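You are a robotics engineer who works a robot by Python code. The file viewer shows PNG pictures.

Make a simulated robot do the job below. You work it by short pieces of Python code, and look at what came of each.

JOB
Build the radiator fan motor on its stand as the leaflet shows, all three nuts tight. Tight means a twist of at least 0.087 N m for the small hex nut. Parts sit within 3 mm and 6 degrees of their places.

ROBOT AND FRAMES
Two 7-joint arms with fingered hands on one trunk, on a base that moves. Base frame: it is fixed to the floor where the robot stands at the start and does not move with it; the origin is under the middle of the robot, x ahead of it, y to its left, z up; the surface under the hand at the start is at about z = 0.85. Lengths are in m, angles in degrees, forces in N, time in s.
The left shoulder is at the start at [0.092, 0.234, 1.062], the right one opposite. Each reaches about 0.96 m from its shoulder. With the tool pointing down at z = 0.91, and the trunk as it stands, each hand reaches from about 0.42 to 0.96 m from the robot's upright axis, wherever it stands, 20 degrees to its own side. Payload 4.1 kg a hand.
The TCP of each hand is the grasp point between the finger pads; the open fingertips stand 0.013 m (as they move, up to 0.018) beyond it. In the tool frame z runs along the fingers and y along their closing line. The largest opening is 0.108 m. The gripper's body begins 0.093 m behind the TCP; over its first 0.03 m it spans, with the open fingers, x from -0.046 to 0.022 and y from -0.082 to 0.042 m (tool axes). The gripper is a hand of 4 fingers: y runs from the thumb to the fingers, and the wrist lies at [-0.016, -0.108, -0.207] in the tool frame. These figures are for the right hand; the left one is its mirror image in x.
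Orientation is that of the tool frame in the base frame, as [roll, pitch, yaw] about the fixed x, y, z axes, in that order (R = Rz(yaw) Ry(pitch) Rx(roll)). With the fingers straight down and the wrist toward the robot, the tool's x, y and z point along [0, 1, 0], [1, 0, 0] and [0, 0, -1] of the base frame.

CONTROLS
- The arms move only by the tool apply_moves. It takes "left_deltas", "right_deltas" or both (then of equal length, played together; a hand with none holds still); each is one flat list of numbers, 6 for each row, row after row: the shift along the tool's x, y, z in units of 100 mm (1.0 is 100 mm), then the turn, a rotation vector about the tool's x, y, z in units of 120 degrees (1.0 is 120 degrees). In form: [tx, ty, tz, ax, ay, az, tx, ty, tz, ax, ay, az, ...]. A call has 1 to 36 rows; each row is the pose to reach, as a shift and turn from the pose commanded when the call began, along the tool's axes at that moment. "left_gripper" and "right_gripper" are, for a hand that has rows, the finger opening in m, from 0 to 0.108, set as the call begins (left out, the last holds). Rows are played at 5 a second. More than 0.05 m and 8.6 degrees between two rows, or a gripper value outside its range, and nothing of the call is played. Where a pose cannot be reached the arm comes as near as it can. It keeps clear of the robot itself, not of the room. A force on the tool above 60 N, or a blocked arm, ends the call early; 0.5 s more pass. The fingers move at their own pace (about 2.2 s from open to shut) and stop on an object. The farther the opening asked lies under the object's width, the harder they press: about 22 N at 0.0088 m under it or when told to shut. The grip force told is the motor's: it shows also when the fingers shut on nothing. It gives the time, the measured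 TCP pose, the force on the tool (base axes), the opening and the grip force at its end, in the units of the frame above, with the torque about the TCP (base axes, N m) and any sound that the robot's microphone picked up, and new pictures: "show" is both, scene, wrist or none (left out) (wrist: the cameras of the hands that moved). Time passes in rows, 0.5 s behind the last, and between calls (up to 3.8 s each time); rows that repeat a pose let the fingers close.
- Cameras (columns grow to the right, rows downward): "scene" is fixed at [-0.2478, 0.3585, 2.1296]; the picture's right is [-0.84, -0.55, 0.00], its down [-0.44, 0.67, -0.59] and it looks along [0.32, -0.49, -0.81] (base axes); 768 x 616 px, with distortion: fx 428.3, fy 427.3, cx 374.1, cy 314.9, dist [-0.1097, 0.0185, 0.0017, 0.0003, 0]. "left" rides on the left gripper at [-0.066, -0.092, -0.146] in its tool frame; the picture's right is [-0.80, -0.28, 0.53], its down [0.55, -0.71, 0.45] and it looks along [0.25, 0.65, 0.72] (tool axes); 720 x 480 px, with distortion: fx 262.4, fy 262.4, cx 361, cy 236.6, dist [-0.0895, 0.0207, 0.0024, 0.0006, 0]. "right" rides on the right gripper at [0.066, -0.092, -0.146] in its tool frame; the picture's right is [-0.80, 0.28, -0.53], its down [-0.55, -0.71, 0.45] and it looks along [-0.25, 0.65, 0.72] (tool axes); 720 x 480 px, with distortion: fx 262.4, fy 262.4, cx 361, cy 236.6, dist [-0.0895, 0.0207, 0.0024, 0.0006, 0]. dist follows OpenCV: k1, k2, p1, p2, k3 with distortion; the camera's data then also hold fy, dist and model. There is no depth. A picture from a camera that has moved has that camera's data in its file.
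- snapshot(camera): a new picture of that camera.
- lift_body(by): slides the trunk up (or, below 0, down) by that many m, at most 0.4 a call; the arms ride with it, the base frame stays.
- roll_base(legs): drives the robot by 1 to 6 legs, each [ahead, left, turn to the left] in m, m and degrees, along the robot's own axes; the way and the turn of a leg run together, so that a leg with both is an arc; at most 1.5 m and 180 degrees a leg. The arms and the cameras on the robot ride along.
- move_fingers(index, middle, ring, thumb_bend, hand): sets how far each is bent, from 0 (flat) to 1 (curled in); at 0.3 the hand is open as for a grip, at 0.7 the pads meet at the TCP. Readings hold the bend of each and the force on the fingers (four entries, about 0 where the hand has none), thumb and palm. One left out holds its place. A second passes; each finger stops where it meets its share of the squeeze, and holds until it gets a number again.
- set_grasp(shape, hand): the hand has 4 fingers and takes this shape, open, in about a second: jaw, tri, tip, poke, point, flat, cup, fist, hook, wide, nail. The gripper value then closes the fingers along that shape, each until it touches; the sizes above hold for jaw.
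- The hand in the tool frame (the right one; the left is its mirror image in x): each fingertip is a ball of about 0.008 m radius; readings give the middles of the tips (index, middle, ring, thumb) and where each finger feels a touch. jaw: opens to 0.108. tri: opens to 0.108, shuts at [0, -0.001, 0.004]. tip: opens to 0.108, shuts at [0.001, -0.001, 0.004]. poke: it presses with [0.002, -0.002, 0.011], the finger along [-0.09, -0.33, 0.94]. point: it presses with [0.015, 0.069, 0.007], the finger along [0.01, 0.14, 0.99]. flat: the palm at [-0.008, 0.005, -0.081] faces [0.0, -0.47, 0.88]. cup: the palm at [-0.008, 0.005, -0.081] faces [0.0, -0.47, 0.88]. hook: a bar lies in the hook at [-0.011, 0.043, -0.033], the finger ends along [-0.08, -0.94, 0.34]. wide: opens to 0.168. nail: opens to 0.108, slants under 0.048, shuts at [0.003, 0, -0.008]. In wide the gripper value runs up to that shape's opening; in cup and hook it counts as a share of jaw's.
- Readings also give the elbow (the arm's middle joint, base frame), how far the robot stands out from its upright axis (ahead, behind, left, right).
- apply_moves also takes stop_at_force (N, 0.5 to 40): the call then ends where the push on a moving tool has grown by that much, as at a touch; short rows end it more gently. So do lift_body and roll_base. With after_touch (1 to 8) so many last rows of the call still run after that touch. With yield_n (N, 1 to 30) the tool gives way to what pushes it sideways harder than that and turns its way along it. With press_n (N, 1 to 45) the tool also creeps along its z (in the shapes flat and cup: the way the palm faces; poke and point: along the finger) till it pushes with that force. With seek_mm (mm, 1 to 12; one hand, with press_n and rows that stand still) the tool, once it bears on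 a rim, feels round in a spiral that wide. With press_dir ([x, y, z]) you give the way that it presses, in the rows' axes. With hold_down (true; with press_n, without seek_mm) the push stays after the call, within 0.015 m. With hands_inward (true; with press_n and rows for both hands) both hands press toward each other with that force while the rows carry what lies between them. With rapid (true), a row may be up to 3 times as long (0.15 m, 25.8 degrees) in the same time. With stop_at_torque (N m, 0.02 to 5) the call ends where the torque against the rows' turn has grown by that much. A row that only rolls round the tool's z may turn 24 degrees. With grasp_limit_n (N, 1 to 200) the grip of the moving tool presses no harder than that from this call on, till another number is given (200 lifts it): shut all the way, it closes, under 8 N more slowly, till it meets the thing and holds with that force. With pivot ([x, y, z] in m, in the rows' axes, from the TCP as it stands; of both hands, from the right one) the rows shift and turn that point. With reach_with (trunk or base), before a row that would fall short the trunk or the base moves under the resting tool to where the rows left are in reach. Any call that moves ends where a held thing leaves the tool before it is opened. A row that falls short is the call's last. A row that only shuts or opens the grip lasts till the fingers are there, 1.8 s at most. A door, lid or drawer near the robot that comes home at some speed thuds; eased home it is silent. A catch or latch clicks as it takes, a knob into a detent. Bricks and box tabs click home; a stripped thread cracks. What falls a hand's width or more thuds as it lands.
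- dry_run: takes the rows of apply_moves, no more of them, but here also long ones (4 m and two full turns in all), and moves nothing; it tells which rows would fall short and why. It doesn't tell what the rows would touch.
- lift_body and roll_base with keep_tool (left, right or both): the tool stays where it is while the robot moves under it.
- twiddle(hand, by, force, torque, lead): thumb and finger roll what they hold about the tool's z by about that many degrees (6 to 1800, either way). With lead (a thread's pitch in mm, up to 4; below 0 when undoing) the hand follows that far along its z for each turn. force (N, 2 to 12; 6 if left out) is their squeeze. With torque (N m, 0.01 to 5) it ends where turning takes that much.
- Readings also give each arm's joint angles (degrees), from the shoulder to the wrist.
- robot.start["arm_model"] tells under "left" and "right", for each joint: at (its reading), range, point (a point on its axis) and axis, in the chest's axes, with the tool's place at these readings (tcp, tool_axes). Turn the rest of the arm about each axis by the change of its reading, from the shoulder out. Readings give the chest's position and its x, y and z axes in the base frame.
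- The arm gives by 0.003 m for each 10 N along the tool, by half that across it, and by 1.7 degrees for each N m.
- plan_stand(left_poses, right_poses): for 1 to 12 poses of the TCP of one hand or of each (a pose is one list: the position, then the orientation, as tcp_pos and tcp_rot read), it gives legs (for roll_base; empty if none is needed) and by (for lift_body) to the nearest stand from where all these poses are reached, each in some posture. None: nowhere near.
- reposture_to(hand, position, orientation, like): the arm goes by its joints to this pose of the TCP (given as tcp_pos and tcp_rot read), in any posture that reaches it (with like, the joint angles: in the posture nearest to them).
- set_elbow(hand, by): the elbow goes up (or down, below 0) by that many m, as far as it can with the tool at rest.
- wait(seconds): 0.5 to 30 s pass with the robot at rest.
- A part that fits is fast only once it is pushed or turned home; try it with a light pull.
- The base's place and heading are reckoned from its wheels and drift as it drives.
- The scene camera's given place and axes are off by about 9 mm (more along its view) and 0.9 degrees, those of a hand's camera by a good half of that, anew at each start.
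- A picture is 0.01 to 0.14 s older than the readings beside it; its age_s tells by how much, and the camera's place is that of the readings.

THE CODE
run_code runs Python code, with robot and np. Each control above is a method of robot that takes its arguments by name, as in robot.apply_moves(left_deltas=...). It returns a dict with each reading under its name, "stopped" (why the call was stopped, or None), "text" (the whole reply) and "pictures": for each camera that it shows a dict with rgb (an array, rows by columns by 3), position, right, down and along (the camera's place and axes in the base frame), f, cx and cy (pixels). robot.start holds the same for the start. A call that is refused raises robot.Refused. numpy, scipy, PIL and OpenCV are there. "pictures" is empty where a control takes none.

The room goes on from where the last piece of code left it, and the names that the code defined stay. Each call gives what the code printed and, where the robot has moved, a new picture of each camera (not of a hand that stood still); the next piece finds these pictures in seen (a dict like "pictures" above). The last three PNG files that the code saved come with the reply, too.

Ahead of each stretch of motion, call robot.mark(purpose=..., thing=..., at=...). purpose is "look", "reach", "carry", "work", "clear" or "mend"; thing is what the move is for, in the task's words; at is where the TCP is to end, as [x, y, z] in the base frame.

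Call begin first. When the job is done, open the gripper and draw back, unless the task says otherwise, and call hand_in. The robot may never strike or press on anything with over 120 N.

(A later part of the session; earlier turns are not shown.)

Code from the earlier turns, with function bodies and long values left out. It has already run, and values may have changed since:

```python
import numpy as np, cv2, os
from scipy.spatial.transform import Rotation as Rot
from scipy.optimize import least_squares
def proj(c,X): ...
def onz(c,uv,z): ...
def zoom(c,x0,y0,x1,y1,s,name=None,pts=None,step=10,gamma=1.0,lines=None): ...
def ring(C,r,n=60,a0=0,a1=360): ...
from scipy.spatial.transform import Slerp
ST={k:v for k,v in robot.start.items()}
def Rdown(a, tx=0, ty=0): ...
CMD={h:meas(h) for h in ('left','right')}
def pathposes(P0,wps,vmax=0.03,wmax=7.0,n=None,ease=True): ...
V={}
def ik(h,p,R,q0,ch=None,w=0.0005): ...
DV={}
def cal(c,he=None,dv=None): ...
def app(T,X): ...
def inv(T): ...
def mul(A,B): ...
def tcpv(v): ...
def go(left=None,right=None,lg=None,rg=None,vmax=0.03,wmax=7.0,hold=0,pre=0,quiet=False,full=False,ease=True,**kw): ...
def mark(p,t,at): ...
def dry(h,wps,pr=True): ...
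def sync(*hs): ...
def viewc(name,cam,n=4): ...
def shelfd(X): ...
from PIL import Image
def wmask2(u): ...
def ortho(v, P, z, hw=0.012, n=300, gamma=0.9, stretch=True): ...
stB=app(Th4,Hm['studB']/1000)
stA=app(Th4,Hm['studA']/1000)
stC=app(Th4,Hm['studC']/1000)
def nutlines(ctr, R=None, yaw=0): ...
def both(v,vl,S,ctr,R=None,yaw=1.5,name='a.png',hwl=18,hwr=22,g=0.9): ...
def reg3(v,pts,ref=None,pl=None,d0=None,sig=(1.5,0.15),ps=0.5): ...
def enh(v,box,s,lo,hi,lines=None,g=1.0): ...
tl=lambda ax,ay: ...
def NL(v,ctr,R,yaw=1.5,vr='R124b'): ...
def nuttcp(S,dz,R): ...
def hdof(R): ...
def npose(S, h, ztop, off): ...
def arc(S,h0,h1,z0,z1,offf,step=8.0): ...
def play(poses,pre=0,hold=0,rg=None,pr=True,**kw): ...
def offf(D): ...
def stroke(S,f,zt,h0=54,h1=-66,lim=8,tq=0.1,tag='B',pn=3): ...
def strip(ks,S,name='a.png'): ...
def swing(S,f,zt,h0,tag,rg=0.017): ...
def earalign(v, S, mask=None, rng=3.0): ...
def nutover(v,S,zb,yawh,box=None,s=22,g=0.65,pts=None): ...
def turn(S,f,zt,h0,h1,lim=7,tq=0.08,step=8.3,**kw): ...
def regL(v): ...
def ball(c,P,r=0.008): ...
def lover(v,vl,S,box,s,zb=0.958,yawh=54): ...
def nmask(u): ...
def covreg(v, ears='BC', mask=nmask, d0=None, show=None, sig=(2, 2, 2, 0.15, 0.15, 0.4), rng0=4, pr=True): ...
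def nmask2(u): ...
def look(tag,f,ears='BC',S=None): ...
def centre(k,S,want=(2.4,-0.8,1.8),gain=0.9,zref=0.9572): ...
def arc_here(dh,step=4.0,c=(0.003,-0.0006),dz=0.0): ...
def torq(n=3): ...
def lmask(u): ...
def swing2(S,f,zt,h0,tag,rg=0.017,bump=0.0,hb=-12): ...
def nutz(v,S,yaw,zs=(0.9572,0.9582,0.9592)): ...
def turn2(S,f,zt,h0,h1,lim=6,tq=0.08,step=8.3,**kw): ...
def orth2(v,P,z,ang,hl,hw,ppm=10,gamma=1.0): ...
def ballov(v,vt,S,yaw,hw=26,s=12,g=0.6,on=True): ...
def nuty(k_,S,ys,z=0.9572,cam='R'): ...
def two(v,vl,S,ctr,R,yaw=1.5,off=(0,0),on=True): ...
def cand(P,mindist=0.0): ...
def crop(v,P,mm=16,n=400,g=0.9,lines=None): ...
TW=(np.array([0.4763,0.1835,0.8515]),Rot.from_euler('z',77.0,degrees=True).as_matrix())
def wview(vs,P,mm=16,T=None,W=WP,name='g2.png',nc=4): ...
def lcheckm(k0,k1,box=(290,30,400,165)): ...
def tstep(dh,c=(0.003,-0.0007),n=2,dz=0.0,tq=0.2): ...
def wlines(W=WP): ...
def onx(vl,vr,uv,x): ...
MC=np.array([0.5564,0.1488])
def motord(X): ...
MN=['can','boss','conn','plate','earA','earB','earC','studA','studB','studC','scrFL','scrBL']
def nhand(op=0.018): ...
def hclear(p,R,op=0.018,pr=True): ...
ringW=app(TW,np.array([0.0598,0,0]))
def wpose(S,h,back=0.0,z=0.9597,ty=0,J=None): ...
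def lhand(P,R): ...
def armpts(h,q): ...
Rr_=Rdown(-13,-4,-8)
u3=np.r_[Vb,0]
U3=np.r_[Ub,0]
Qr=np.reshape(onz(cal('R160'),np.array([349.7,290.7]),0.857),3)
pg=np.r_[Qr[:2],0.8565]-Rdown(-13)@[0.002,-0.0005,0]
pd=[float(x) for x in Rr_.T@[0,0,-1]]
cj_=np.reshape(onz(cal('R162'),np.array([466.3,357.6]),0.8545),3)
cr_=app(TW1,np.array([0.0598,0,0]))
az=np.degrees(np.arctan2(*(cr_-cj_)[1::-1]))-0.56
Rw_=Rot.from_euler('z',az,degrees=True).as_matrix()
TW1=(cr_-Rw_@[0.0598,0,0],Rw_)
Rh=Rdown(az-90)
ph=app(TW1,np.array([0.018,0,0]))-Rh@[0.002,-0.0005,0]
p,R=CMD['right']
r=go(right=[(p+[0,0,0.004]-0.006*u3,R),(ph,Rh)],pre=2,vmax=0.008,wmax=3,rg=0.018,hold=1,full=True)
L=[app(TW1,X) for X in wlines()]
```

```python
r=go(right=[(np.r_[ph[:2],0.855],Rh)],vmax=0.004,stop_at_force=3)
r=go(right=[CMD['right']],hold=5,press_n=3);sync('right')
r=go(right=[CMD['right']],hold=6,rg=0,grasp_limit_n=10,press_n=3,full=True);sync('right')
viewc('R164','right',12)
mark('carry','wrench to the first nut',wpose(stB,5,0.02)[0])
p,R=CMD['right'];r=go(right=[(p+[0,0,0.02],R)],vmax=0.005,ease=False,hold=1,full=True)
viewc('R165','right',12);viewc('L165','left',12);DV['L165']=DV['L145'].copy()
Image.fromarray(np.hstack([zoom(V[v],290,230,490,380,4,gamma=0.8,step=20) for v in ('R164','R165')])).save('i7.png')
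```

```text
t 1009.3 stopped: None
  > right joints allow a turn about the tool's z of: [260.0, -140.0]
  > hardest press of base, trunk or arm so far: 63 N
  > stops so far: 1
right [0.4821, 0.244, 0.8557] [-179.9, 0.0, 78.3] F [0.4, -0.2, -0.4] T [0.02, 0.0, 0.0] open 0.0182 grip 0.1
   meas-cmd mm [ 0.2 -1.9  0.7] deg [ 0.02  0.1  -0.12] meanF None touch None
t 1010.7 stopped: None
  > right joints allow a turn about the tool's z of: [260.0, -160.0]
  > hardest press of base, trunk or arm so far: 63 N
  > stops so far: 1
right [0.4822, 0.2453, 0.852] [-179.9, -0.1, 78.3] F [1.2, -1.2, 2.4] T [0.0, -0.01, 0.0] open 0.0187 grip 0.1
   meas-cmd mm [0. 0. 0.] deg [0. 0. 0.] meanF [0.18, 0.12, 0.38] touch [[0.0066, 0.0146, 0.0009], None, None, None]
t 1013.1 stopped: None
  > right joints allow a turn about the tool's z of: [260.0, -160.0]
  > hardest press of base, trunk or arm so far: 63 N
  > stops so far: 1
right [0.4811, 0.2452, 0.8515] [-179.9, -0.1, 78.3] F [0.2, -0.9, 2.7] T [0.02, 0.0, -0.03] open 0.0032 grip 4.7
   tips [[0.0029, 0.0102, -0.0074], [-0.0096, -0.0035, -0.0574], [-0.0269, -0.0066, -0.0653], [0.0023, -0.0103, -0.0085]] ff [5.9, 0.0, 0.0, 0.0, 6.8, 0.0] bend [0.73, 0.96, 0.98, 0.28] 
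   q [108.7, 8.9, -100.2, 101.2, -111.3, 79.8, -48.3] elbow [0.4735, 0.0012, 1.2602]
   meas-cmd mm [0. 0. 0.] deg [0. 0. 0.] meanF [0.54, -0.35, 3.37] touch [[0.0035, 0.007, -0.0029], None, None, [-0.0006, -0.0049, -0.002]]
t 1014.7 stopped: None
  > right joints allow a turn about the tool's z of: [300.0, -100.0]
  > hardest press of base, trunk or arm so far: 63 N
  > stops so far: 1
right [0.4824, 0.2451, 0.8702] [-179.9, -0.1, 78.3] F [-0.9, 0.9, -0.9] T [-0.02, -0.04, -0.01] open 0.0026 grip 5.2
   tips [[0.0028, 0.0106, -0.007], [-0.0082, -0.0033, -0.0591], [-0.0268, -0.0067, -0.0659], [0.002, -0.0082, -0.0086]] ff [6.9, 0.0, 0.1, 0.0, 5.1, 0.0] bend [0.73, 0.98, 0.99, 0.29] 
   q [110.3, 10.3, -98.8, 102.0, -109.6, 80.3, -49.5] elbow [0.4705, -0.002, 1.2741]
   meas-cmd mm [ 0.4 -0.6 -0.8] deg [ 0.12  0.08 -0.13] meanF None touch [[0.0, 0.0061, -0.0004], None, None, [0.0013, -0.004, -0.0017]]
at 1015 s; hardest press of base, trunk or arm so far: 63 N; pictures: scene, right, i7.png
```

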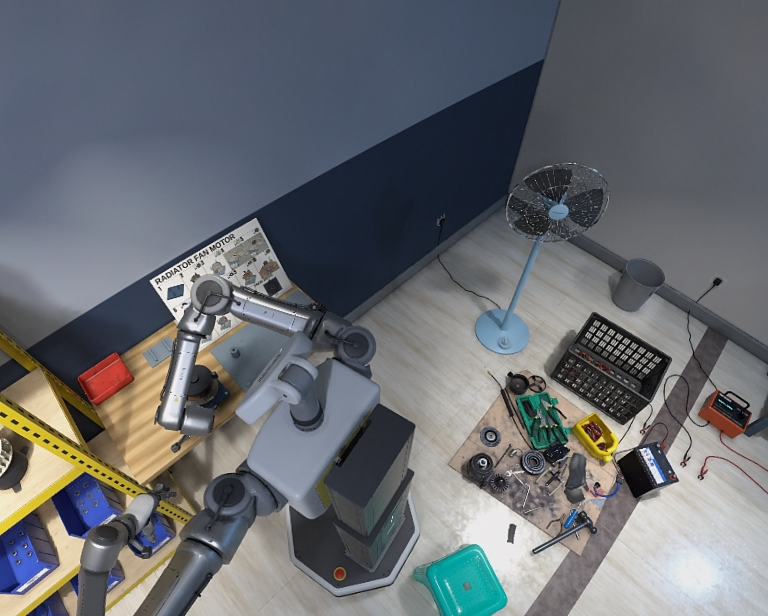

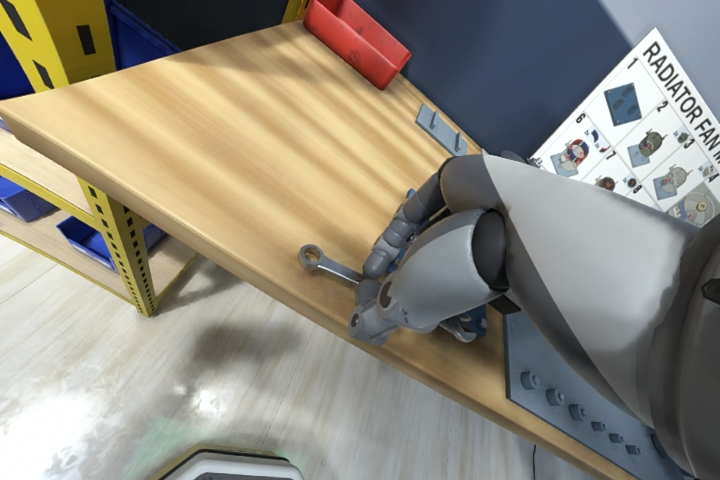

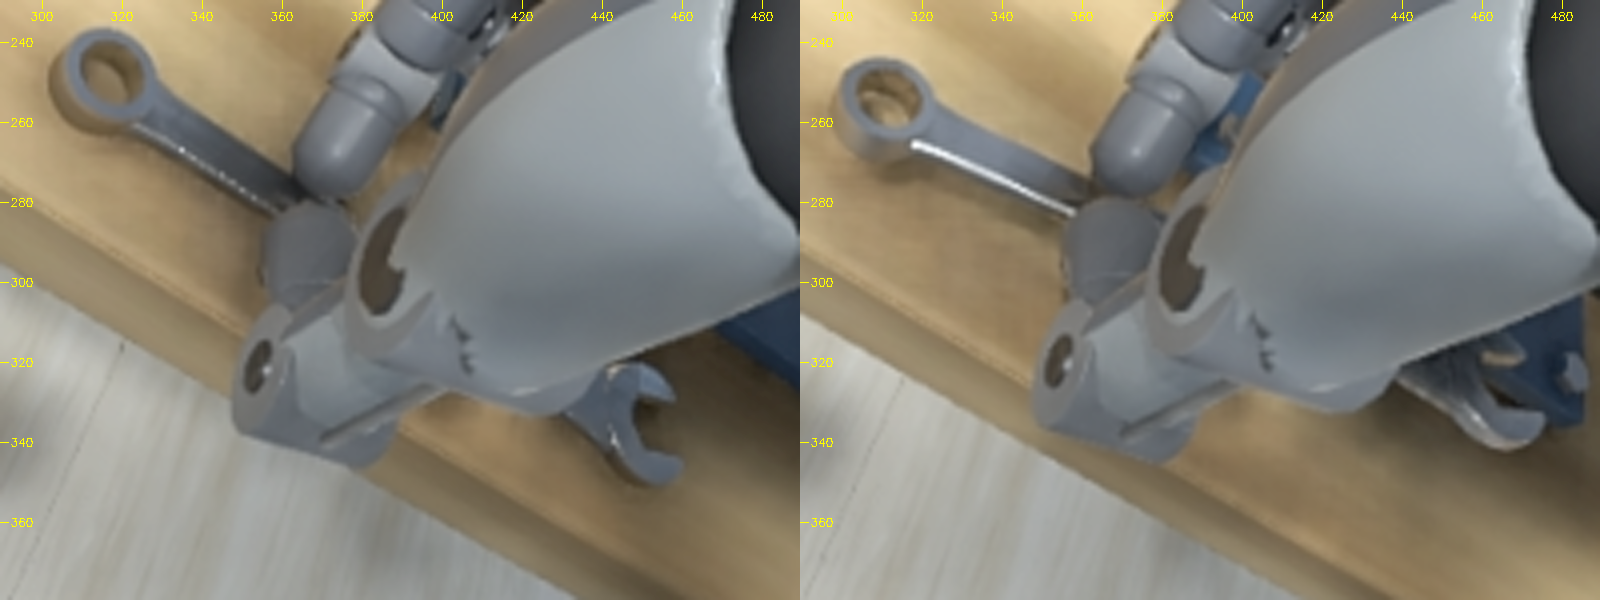

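```python
a=np.hstack([zoom(V[v],292,230,342,280,14,gamma=0.9,step=5) for v in ('R164','R165')])
b=np.hstack([zoom(V[v],432,305,482,355,14,gamma=0.7,step=5) for v in ('R164','R165')])
Image.fromarray(np.vstack([a,b])).save('i8.png')
zoom(V['L165'],270,70,380,180,9,'i9.png',gamma=0.8,step=10);
```

```text
at 1015 s; hardest press of base, trunk or arm so far: 63 N; pictures: i8.png, i9.png
```

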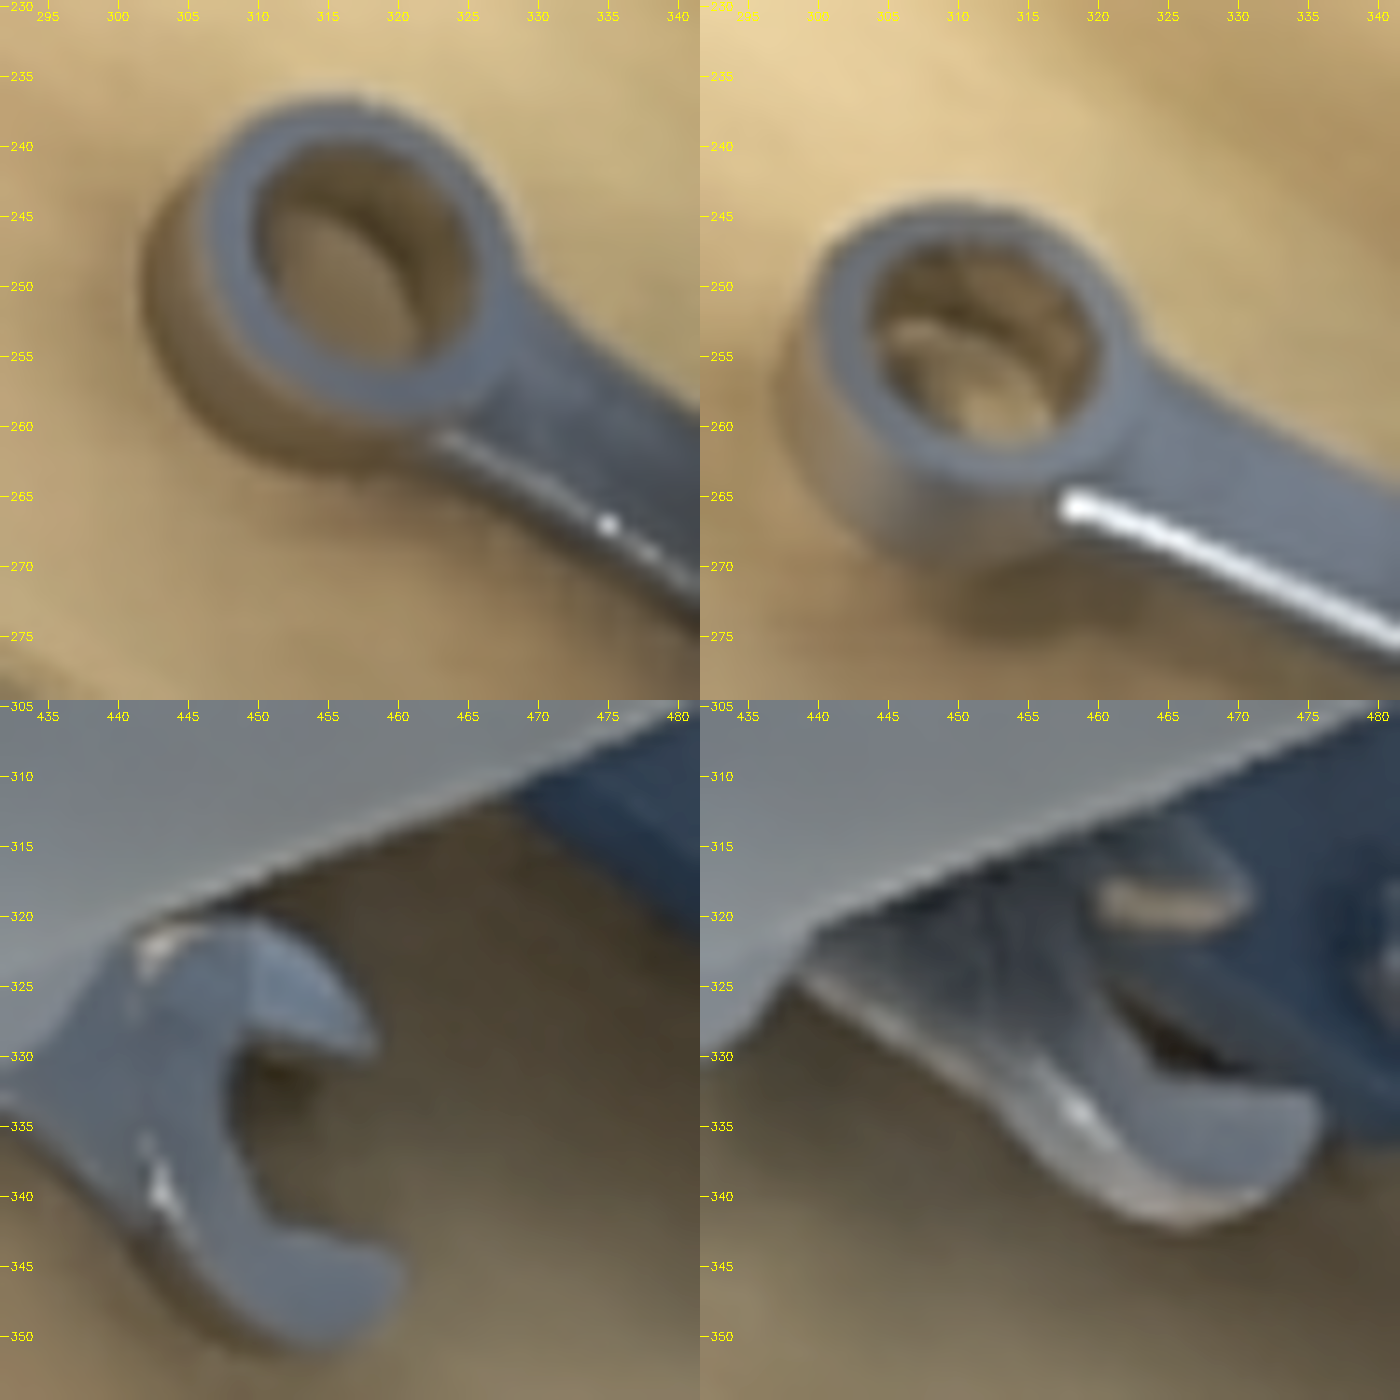

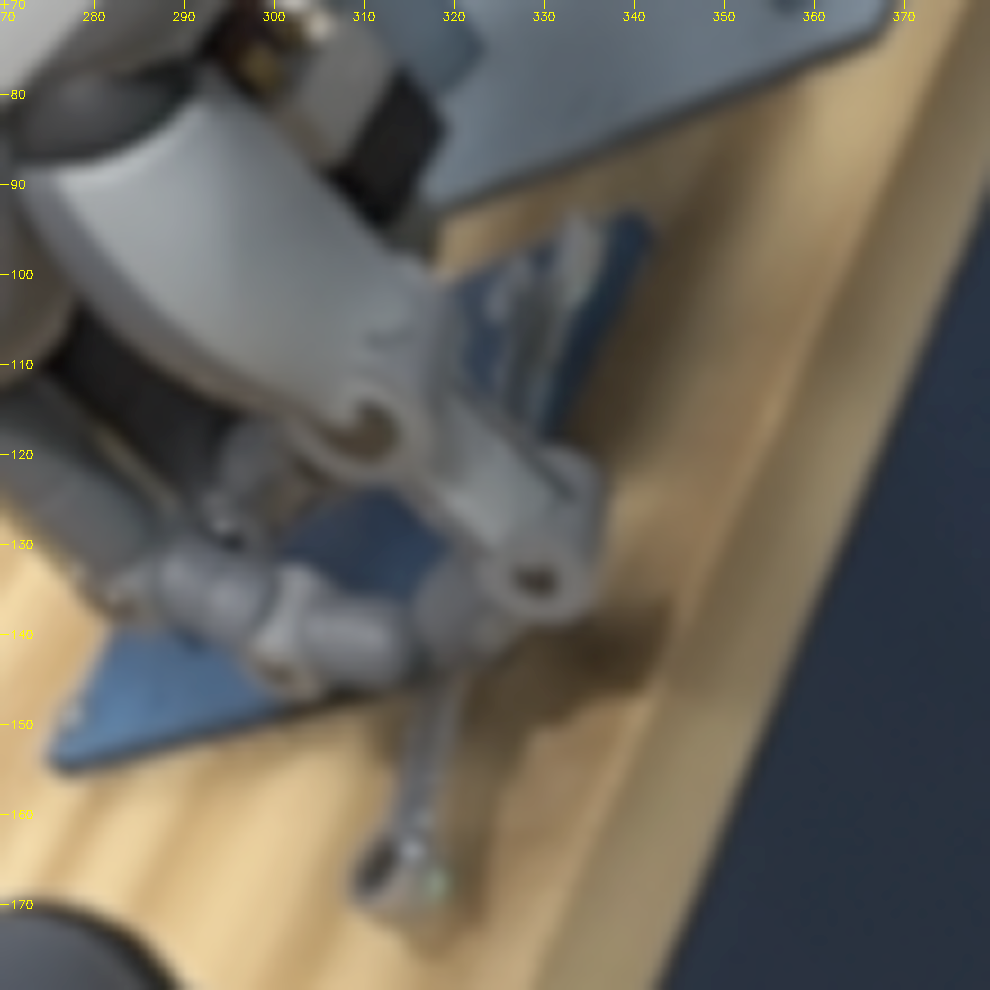

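```python
WM=dict(ur=59.8,Ro=7.85,Ri=5.55,Hr=7.0,uj=-62.2,wj=-1.2,ja=15,tj=4.4,g=5.25,tip=-7.8)
def wcurves(W=WM):
    # frame: middle plane z=0, u to the ring; mm
    t=np.linspace(0,2*np.pi,61);cir=lambda r,z:np.c_[W['ur']+r*np.cos(t),r*np.sin(t),z+0*t]
    J=Rot.from_euler('z',W['ja'],degrees=True).as_matrix();jw=lambda P,z:np.array([W['uj'],W['wj'],0])+np.c_[np.array(P,float),np.full(len(P),z)]@J.T
    g=W['g'];a=np.radians(np.linspace(-148,148,30));out=np.c_[1.0+10.6*np.cos(a),10.8*np.sin(a)]
    us=np.array([-52,-45,-35,0,40,52.]);ws=np.array([7.0,5.6,4.8,4.3,4.0,4.6])
    C=dict(ro=cir(W['Ro'],W['Hr']/2),ri=cir(W['Ri'],W['Hr']/2),rb=cir(W['Ro'],-W['Hr']/2),
      jn=jw([[W['tip'],g],[2.9,g]],W['tj']/2),jf=jw([[W['tip'],-g],[2.9,-g]],W['tj']/2),jfb=jw([[W['tip'],-g],[2.9,-g]],-W['tj']/2),jnb=jw([[W['tip'],g],[2.9,g]],-W['tj']/2),jv=jw([[2.9,g],[5.6,0],[2.9,-g]],W['tj']/2),
      jo=jw(out,W['tj']/2),job=jw(out,-W['tj']/2),hn=np.c_[us,ws,0*us],hf=np.c_[us,-ws,0*us])
    return {k:v/1000 for k,v in C.items()}
def Tw_(x): return (np.array(x[:3])/1000,Rot.from_rotvec(np.radians(x[3:6])).as_matrix()@np.diag([1,-1,-1.0]))
def pdist(P,L):
    A,B=L[:-1],L[1:];d=B-A;t=np.clip(((P[:,None]-A)*d).sum(-1)/(d*d).sum(-1),0,1);E=P[:,None]-(A+t[...,None]*d);n=np.linalg.norm(E,axis=-1);i=n.argmin(1);k=np.arange(len(P))
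    return n[k,i]*np.sign(np.cross(d[i],E[k,i]))
def wres(x,v,obs,W=WM,vt=None):
    c=cal(v);T=mul(tcpv(vt or v),Tw_(x));C=wcurves(W);o=[]
    for k,P in obs.items():
        P=np.array(P,float)
        if ':' in k: n,i=k.split(':');o.append((proj(c,app(T,C[n][int(i)]))-P).ravel())
        else: o.append(pdist(P,np.array(proj(c,app(T,C[k])))))
    return np.concatenate(o)
def wshow(v,x,box,s,vt=None,g=0.8,W=WM,keys=None,extra=[]):
    c=cal(v);T=mul(tcpv(vt or v),Tw_(x));return zoom(V[v],*box,s,gamma=g,step=5 if s>9 else 10,lines=[proj(c,app(T,X)) for k,X in wcurves(W).items() if keys is None or k in keys]+[proj(c,X) for X in extra])
o164={'ro':[(306.3,246),(315.5,236.4),(324,240.3),(328.5,249),(309.5,239),(308,253),(313,257.3),(320,259.2)],'ri':[(309.6,246.5),(316,239.4),(325.5,249),(319.5,256.2),(312,252.5),(322.5,242.5)],'rb':[(301.5,250),(304,257),(309,261.7),(316,263.6)],
      'jn:1':(451,342.2),'jn:0':(459.8,344),'jf:1':(449.2,328),'jf:0':(458.6,330),'jo':[(455,351.2),(459,349),(450,349.5),(449,320),(454,323)]}
def f(p):
    W=dict(WM,Hr=p[6],Ro=p[7],Ri=p[8],uj=p[9],g=p[10]);x=p[:6]
    return np.r_[wres(x,'R164',o164,W),x[3]/0.7,(x[4]-0.6)/0.3,(x[2]+2.7)/0.4]
s=least_squares(f,[-16,0,-2.5,0,0,0,7,7.85,5.55,-62.2,5.25]);print(np.round(s.x,2),np.round(np.std(s.fun),2))
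WM.update(Hr=s.x[6],Ro=s.x[7],Ri=s.x[8],uj=s.x[9]);x164=s.x[:6]
o165={'ro':[(300,251),(309,243.9),(323,254.5),(313.5,264),(318,247),(302.5,246.5),(303,259),(308,262.8)],'ri':[(303.8,252.5),(310.5,246.8),(320.2,255),(313.5,261.7),(317,249.5),(307,258.7)],'rb':[(297,258),(300,265),(305,269.3),(310,270.5)],
      'jn:1':(464,331.2),'jn:0':(475.3,332.8),'jf':[(461,317.4),(468,318.2)],'jfb':[(461,320.6),(468,321.3)],'job':[(466,342.5),(460,340.3),(471,341)],'jo':[(468,339.3),(474.5,337)]}
DV['R165']=np.array([0,0,-1.5,0,0,0])
s=least_squares(lambda x:np.r_[wres(x,'R165',o165),(app(Tw_(x),np.array([0.018,0,0]))*1000-[2,1,-1.5])/[2,1,1]],x164);xw=s.x;print(np.round(xw,2),np.round(np.std(s.fun),2),'pinch',app(Tw_(xw),np.array([0.018,0,0]))*1000,'jaw',app(Tw_(xw),np.array([WM['uj'],WM['wj'],0])/1000)*1000)
a=np.hstack([wshow('R164',x164,(292,230,342,280),10),wshow('R165',xw,(292,230,342,280),10),cv2.resize(wshow('L165',xw,(290,85,380,175),6,vt='R165'),(500,500))])
b=np.hstack([wshow('R164',x164,(432,305,482,355),10),wshow('R165',xw,(432,305,482,355),10),cv2.resize(wshow('R165',xw,(320,245,400,325),6),(500,500))])
Image.fromarray(np.vstack([a,b])).save('j1.png')
```

```text
[-16.53   0.32  -2.75  -0.11   0.59   0.02   6.93   7.63   5.51 -62.33   5.27] 0.33
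[-16.23   2.11  -5.07   5.83 -10.    -2.05] 0.42 pinch [ 1.4843  1.3132 -1.9864] jaw [-77.5442   6.0719 -15.6315]
at 1015 s; hardest press of base, trunk or arm so far: 63 N; pictures: j1.png
```

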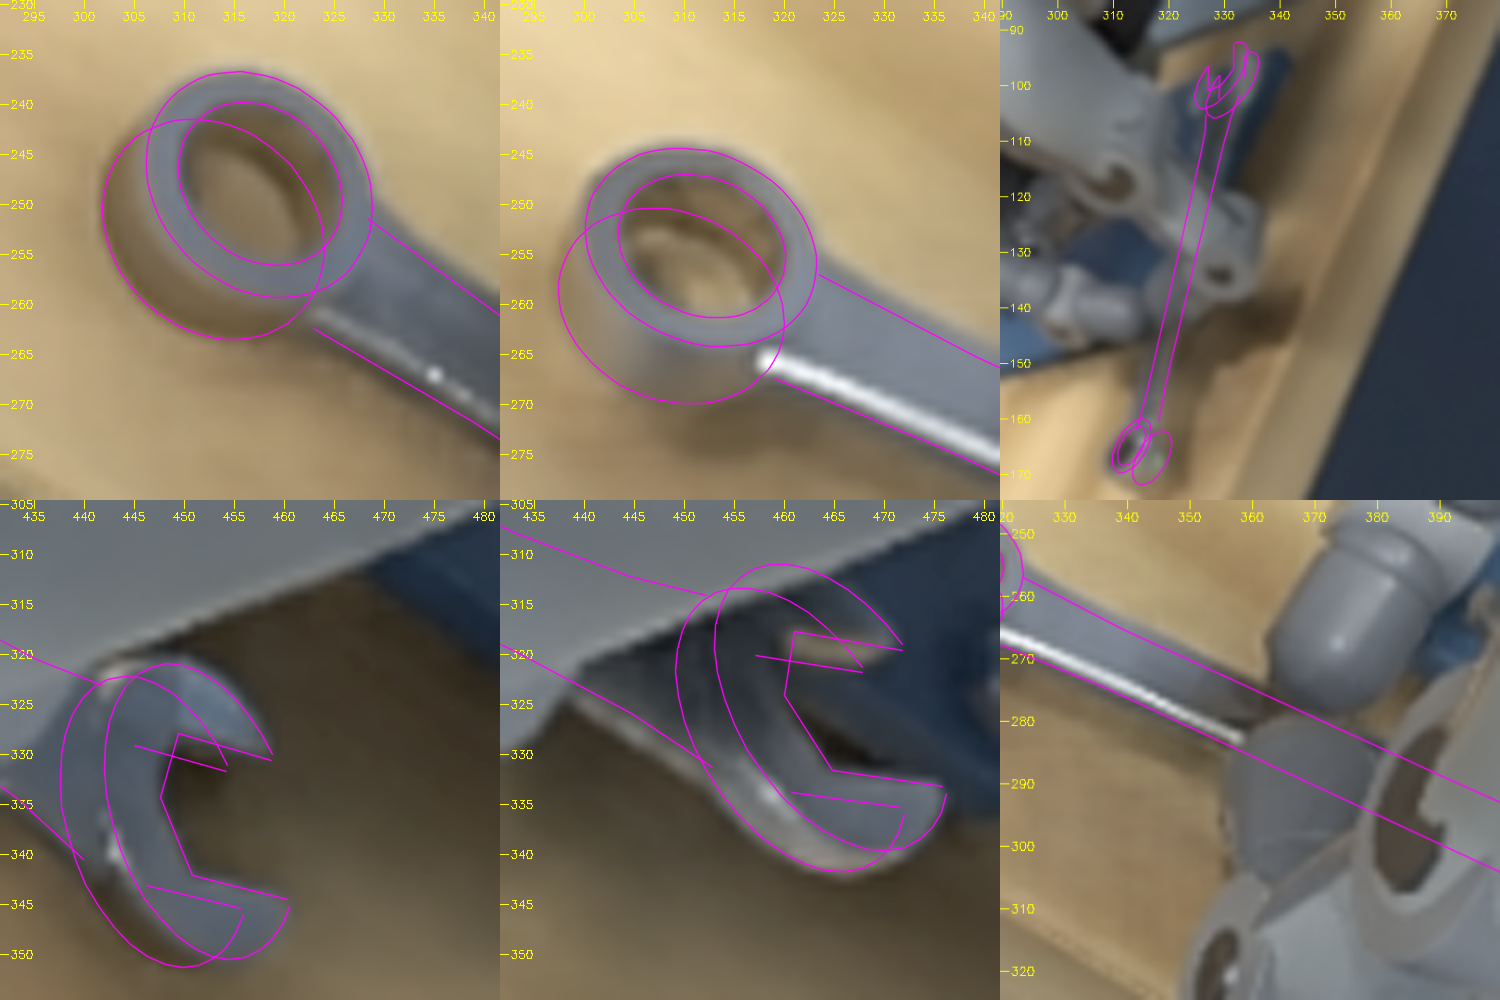

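```python
def hexo(v,S,yaw,n=360,hw=0.010,on=True):
    im=ortho(v,S,0.9620,hw,n,0.8)
    if on:
        a=np.radians(yaw+30+60*np.arange(7));P=0.00577*np.c_[np.cos(a),np.sin(a)]
        cv2.polylines(im,[np.round(np.c_[(hw-P[:,1]),(hw-P[:,0])]/(2*hw)*(n-1)).astype(np.int32)],False,(255,0,255),1,cv2.LINE_AA)
    return im
def hexfit(v,S,y0=20,hw=0.010,n=200):
    im=ortho(v,S,0.9620,hw,n,1.0).astype(np.float32).mean(-1);gx=cv2.Sobel(im,cv2.CV_32F,1,0,ksize=5);gy=cv2.Sobel(im,cv2.CV_32F,0,1,ksize=5)
    a=np.linspace(hw,-hw,n)*1000;X,Y=np.meshgrid(a,a,indexing='ij');r=np.hypot(X,Y);th=np.arctan2(-gx,-gy);m=np.hypot(gx,gy);rad=np.abs(np.cos(th-np.arctan2(Y,X)))
    w=m*((r>4.3)&(r<6.2))*(rad>0.7);z=(w*np.exp(6j*th)).sum()/w.sum();return round(float(np.degrees(np.angle(z))/6%60),1),round(float(abs(z)),2)
sets={'B':(stB,['RA16','RA17','RA20','RA22','RC14']),'C':(stC,['RA15','RA16','RA22','RC19','RC21']),'A':(stA,['RA15','RA16','RA17','RA22','RA14'])}
for nm,(S,vs) in sets.items(): print(nm,[(v,hexfit(v,S)) for v in vs])
Image.fromarray(np.vstack([np.hstack([hexo(v,S,20) for v in vs]) for S,vs in sets.values()])).save('j2.png')
```

```text
B [('RA16', (22.6, 0.58)), ('RA17', (23.0, 0.46)), ('RA20', (22.9, 0.45)), ('RA22', (22.8, 0.53)), ('RC14', (23.0, 0.62))]
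C [('RA15', (18.3, 0.47)), ('RA16', (19.3, 0.43)), ('RA22', (20.4, 0.34)), ('RC19', (16.4, 0.43)), ('RC21', (17.5, 0.11))]
A [('RA15', (18.5, 0.32)), ('RA16', (20.8, 0.39)), ('RA17', (20.2, 0.23)), ('RA22', (27.1, 0.24)), ('RA14', (38.0, 0.35))]
at 1015 s; hardest press of base, trunk or arm so far: 63 N; pictures: j2.png
```

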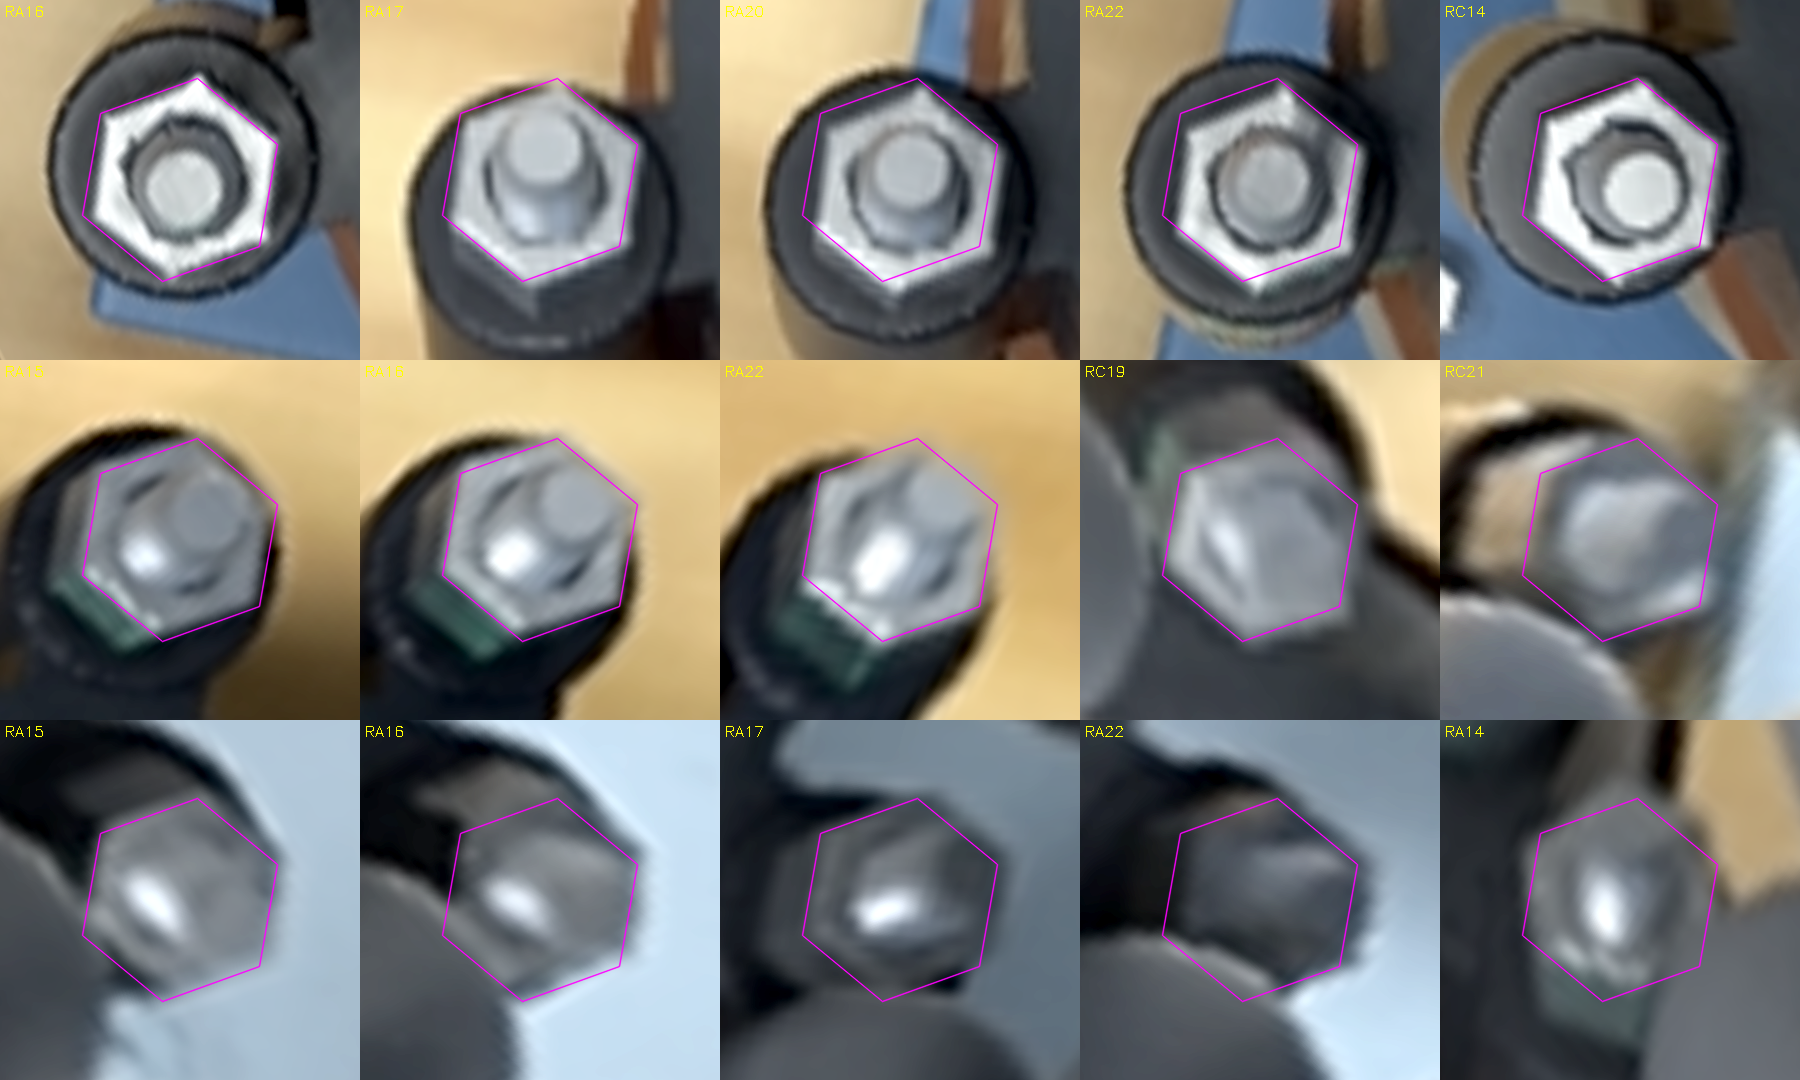

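```python
JC=np.array([WM['uj'],WM['wj'],0])/1000
def wpose(S,yaw,back=0.0,z=0.9600,side=0.0,x=None,off=(0,0,0),tilt=0.0):
    # hand pose that sets the jaws' centre at S (less back along the jaws), wrench level, handle toward azimuth yaw
    Rw=Rot.from_euler('z',yaw,degrees=True).as_matrix()@Rot.from_euler('y',-tilt,degrees=True).as_matrix();s=np.radians(yaw+195);d=np.array([np.cos(s),np.sin(s)]);n=np.array([-d[1],d[0]])
    Pw_=(np.r_[S[:2]-back*d+side*n,z]-Rw@JC,Rw);T=mul(Pw_,inv(Tw_(xw if x is None else x)));return T[0]-np.array(off)/1000,T[1]
def wclear(p,R,x=None,pr=True):
    C=wcurves();X=app(mul((p,R),Tw_(xw if x is None else x)),np.vstack([C['jo'],C['job'],C['rb'],C['ro'],np.c_[np.linspace(-0.05,0.05,21),np.full(21,0.005),np.full(21,-0.002)],np.c_[np.linspace(-0.05,0.05,21),np.full(21,-0.005),np.full(21,-0.002)]]))
    D=motord(X);i=np.argsort(D.min(1))[:2];return ' '.join('%s %.1f'%(MN[j],D[j].min()*1000) for j in i)+' zmin %.4f'%X[:,2].min()
offB=(1.2,1.0,-1.5)
PB=wpose(stB,98,0.018,0.9665,off=offB);print(PB[0],np.round(Rot.from_matrix(PB[1]).as_euler('xyz',degrees=True),1))
p,R=CMD['right']
wps=[(p+0.03*u3-0.006*U3+[0,0,0.025],R),(p+0.055*u3+0.002*U3+[0,0,0.085],Slerp([0,1],Rot.from_matrix([R,PB[1]]))(0.5).as_matrix()),(PB[0]+[-0.012,0.004,0.006],PB[1]),PB]
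q=np.array(ST['right_joint angles'],float);Xl,rl=armpts('left',np.array(ST['left_joint angles'],float))
for p_,R_ in pathposes(CMD['right'],wps+[wpose(stB,98,0,off=offB),wpose(stB,68,0,off=offB)],0.015,7):
    q,e=ik('right',p_,R_,q);X,r_=armpts('right',q);print(np.round(p_,3),hclear(p_,R_,0.003,False)[1],'|',wclear(p_,R_),np.round(q),round(e,1),'left %.3f shelf %.3f'%((np.linalg.norm(X[:,None]-Xl[None],axis=2)-r_[:,None]-rl[None]).min(),(shelfd(X)-r_).min()))
dry('right',pathposes(CMD['right'],wps+[wpose(stB,98,0,off=offB),wpose(stB,68,0,off=offB)],0.015,7));
```

```text
[0.5215 0.3018 0.9657] [174.3 -10.1  96.4]
[0.482 0.253 0.876] earB 14.0 studB 14.8 can 19.3 | conn 16.6 can 25.4 zmin 0.8654 [ 110.   10.  -98.  100. -109.   80.  -51.] 0.0 left 0.080 shelf 0.204
[0.482 0.262 0.881] earB 18.3 studB 19.9 can 27.1 | conn 11.4 can 28.3 zmin 0.8713 [ 111.    9.  -98.   99. -108.   80.  -52.] 0.0 left 0.077 shelf 0.198
[0.482 0.27  0.889] earB 25.0 studB 25.9 can 35.9 | conn 9.6 can 31.9 zmin 0.8785 [ 112.    9.  -97.   98. -107.   81.  -53.] 0.0 left 0.072 shelf 0.192
[0.483 0.277 0.897] earB 30.5 studB 32.4 can 42.8 | conn 14.8 can 34.8 zmin 0.8874 [ 112.    8.  -96.   97. -107.   81.  -54.] 0.0 left 0.068 shelf 0.189
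[0.484 0.283 0.908] earB 35.7 studB 37.2 can 48.8 | conn 19.5 can 35.1 zmin 0.8994 [ 113.    9.  -95.   98. -107.   80.  -55.] 0.0 left 0.069 shelf 0.190
[0.486 0.288 0.922] earB 40.3 studB 41.8 can 54.3 | conn 23.7 can 34.3 zmin 0.9137 [ 114.   10.  -94.   98. -108.   79.  -56.] 0.0 left 0.073 shelf 0.192
[0.489 0.292 0.936] earB 45.2 studB 46.0 can 59.4 | conn 27.0 can 32.7 zmin 0.9290 [ 115.   12.  -93.   99. -108.   78.  -57.] 0.0 left 0.079 shelf 0.192
[0.493 0.297 0.95 ] studB 51.3 earB 52.6 can 66.4 | can 31.0 earB 31.6 zmin 0.9438 [ 116.   13.  -92.  100. -109.   77.  -59.] 0.0 left 0.087 shelf 0.188
[0.499 0.302 0.963] studB 58.9 earB 61.5 can 74.8 | earB 24.5 studB 26.1 zmin 0.9586 [ 116.   15.  -92.  101. -111.   74.  -60.] 0.0 left 0.099 shelf 0.181
[0.509 0.306 0.972] studB 64.8 earB 68.1 can 80.7 | studB 14.7 earB 17.8 zmin 0.9705 [ 115.   18.  -92.  104. -116.   70.  -62.] 0.0 left 0.116 shelf 0.173
[0.522 0.301 0.965] studB 57.4 earB 60.5 can 72.4 | studB 5.1 earB 8.5 zmin 0.9643 [ 114.   19.  -92.  103. -117.   68.  -63.] 0.0 left 0.119 shelf 0.175
[0.527 0.287 0.96 ] studB 42.6 earB 46.6 can 57.3 | studB 2.0 earB 2.6 zmin 0.9585 [ 113.   20.  -93.  105. -118.   68.  -62.] 0.0 left 0.130 shelf 0.188
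[0.533 0.284 0.959] studB 39.2 earB 43.6 can 52.9 | can 1.8 studB 2.0 zmin 0.9580 [ 114.   20.  -93.  103. -117.   70.  -60.] 0.0 left 0.128 shelf 0.193
[0.54  0.283 0.959] studB 37.7 earB 42.4 can 50.3 | studB 0.1 can 1.8 zmin 0.9580 [ 114.   18.  -94.  101. -115.   74.  -57.] 0.0 left 0.123 shelf 0.185
[0.548 0.282 0.959] studB 37.2 earB 42.0 can 48.6 | studB 0.0 can 1.8 zmin 0.9580 [ 114.   16.  -94.   98. -114.   77.  -54.] 0.0 left 0.121 shelf 0.170
[0.555 0.282 0.959] studB 37.7 earB 42.4 can 47.7 | studB 0.6 can 1.8 zmin 0.9580 [ 114.   15.  -94.   95. -112.   80.  -52.] 0.0 left 0.122 shelf 0.155
[0.563 0.281 0.959] studB 38.9 earB 43.4 can 47.4 | can 1.8 earB 2.1 zmin 0.9580 [ 114.   14.  -94.   92. -110.   82.  -50.] 0.0 left 0.124 shelf 0.142
[0.569 0.281 0.959] studB 40.6 earB 44.8 can 47.5 | can 1.8 earB 2.4 zmin 0.9580 [ 114.   13.  -94.   90. -109.   84.  -49.] 0.0 left 0.127 shelf 0.131
every row is in reach
at 1015 s; hardest press of base, trunk or arm so far: 63 N; pictures: scene
```

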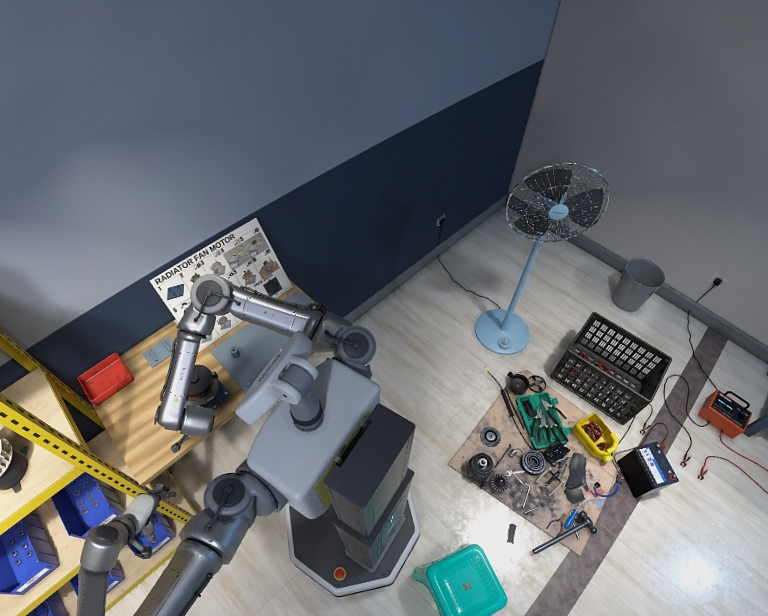

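```python
PB=wpose(stB,98,0.020,0.963,off=offB);wps[-1]=PB;wps[-2]=(PB[0]+[-0.014,0.004,0.006],PB[1])
r=go(right=wps,vmax=0.012,wmax=4,hold=1,full=True)
viewc('R166','right',16);viewc('L166','left',16);DV['L166']=DV['L145'].copy();DV['R166']=np.r_[offB,0,0,0]
def nutl(S,yaw): return nutlines(np.r_[S[:2],0.9622],Rdown(yaw),0)[:2]+[ring(np.r_[S[:2],0.9572],0.0078,40),ring(S,0.002,20)]
ex=nutl(stB,23)+[ring(np.r_[MC,0.9574],0.0522,80),ring(np.r_[MC,0.9677],0.0144,40)]
a=np.hstack([wshow('R166',xw,(292,230,342,280),12),wshow('R166',xw,(440,300,520,380),8,extra=ex)[:600,:600]])
b=np.hstack([cv2.resize(wshow('L166',xw,(230,50,330,150),6,vt='R166',extra=ex),(600,600)),zoom(V['R166'],440,300,520,380,8,gamma=0.7)[:600,:600]])
Image.fromarray(np.vstack([a,b])).save('j3.png')
```

```text
t 1018.3 stopped: None
  > right joints allow a turn about the tool's z of: [280.0, -110.0]
  > hardest press of base, trunk or arm so far: 63 N
  > stops so far: 1
right [0.5191, 0.3024, 0.9626] [174.4, -10.0, 96.5] F [-0.4, 0.4, 0.1] T [0.02, -0.01, -0.03] open 0.0026 grip 5.3
   tips [[0.0028, 0.0106, -0.007], [-0.0082, -0.0033, -0.0591], [-0.0268, -0.0067, -0.0659], [0.002, -0.0082, -0.0086]] ff [7.2, 0.1, 0.0, 0.1, 5.1, 0.0] bend [0.73, 0.98, 0.99, 0.29] 
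   q [114.5, 18.4, -92.2, 103.8, -117.3, 69.2, -61.9] elbow [0.4671, -0.0426, 1.3215]
   meas-cmd mm [-1.6 -1.2  0.4] deg [-0.09  0.1   0.07] meanF None touch [[0.0004, 0.0061, -0.001], None, None, [0.0006, -0.0037, -0.0014]]
at 1018 s; hardest press of base, trunk or arm so far: 63 N; pictures: scene, right, j3.png
```

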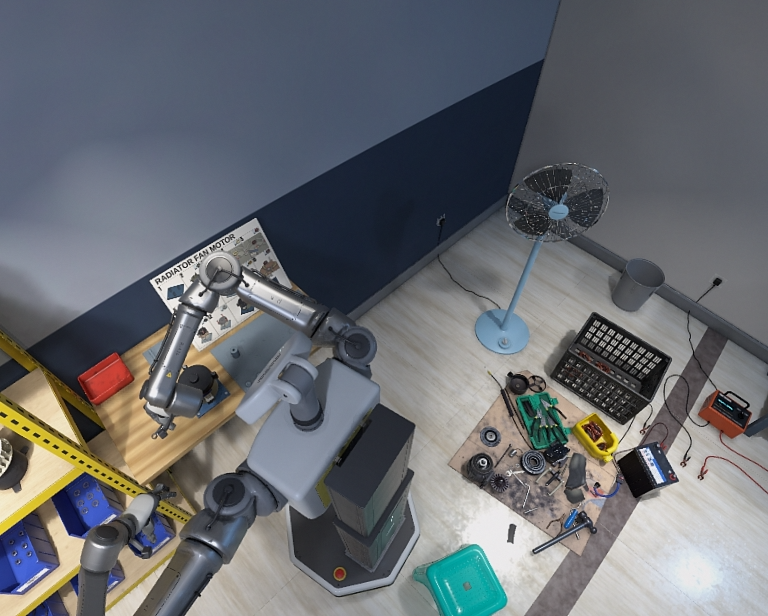

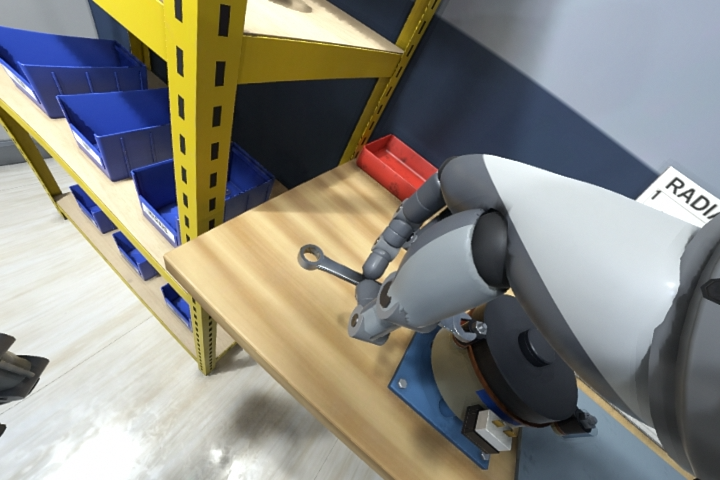

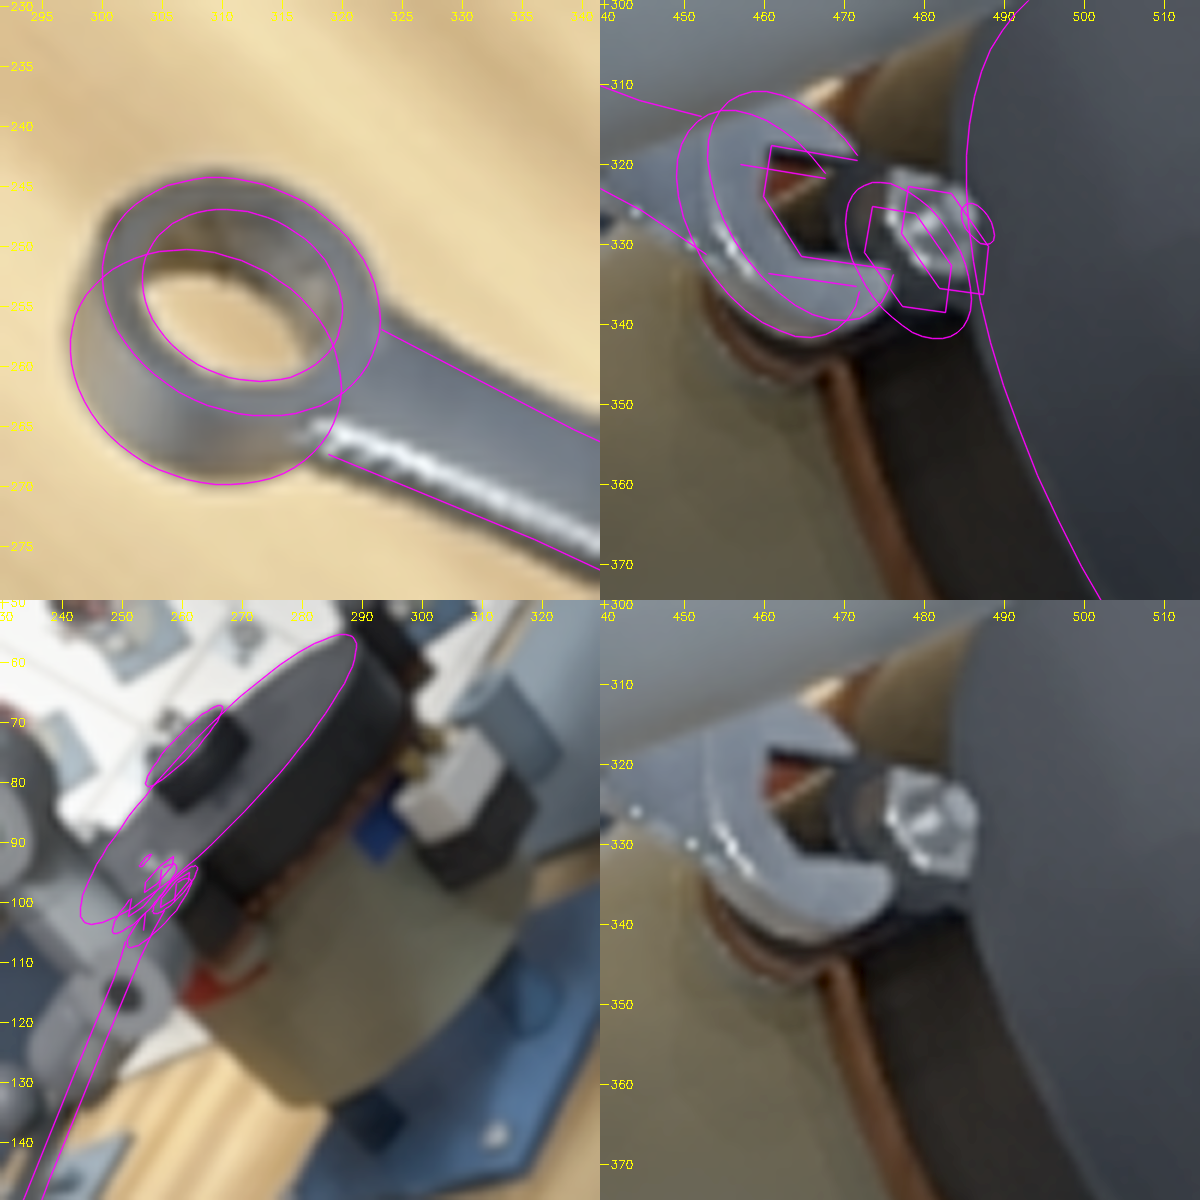

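```python
a=zoom(V['L166'],235,75,285,125,14,gamma=0.7,step=5)
b=zoom(V['R166'],450,290,610,450,5,gamma=0.6,step=10)[:700,:800]
Image.fromarray(np.hstack([a,b])).save('j4.png')
```

```text
at 1018 s; hardest press of base, trunk or arm so far: 63 N; pictures: j4.png
```

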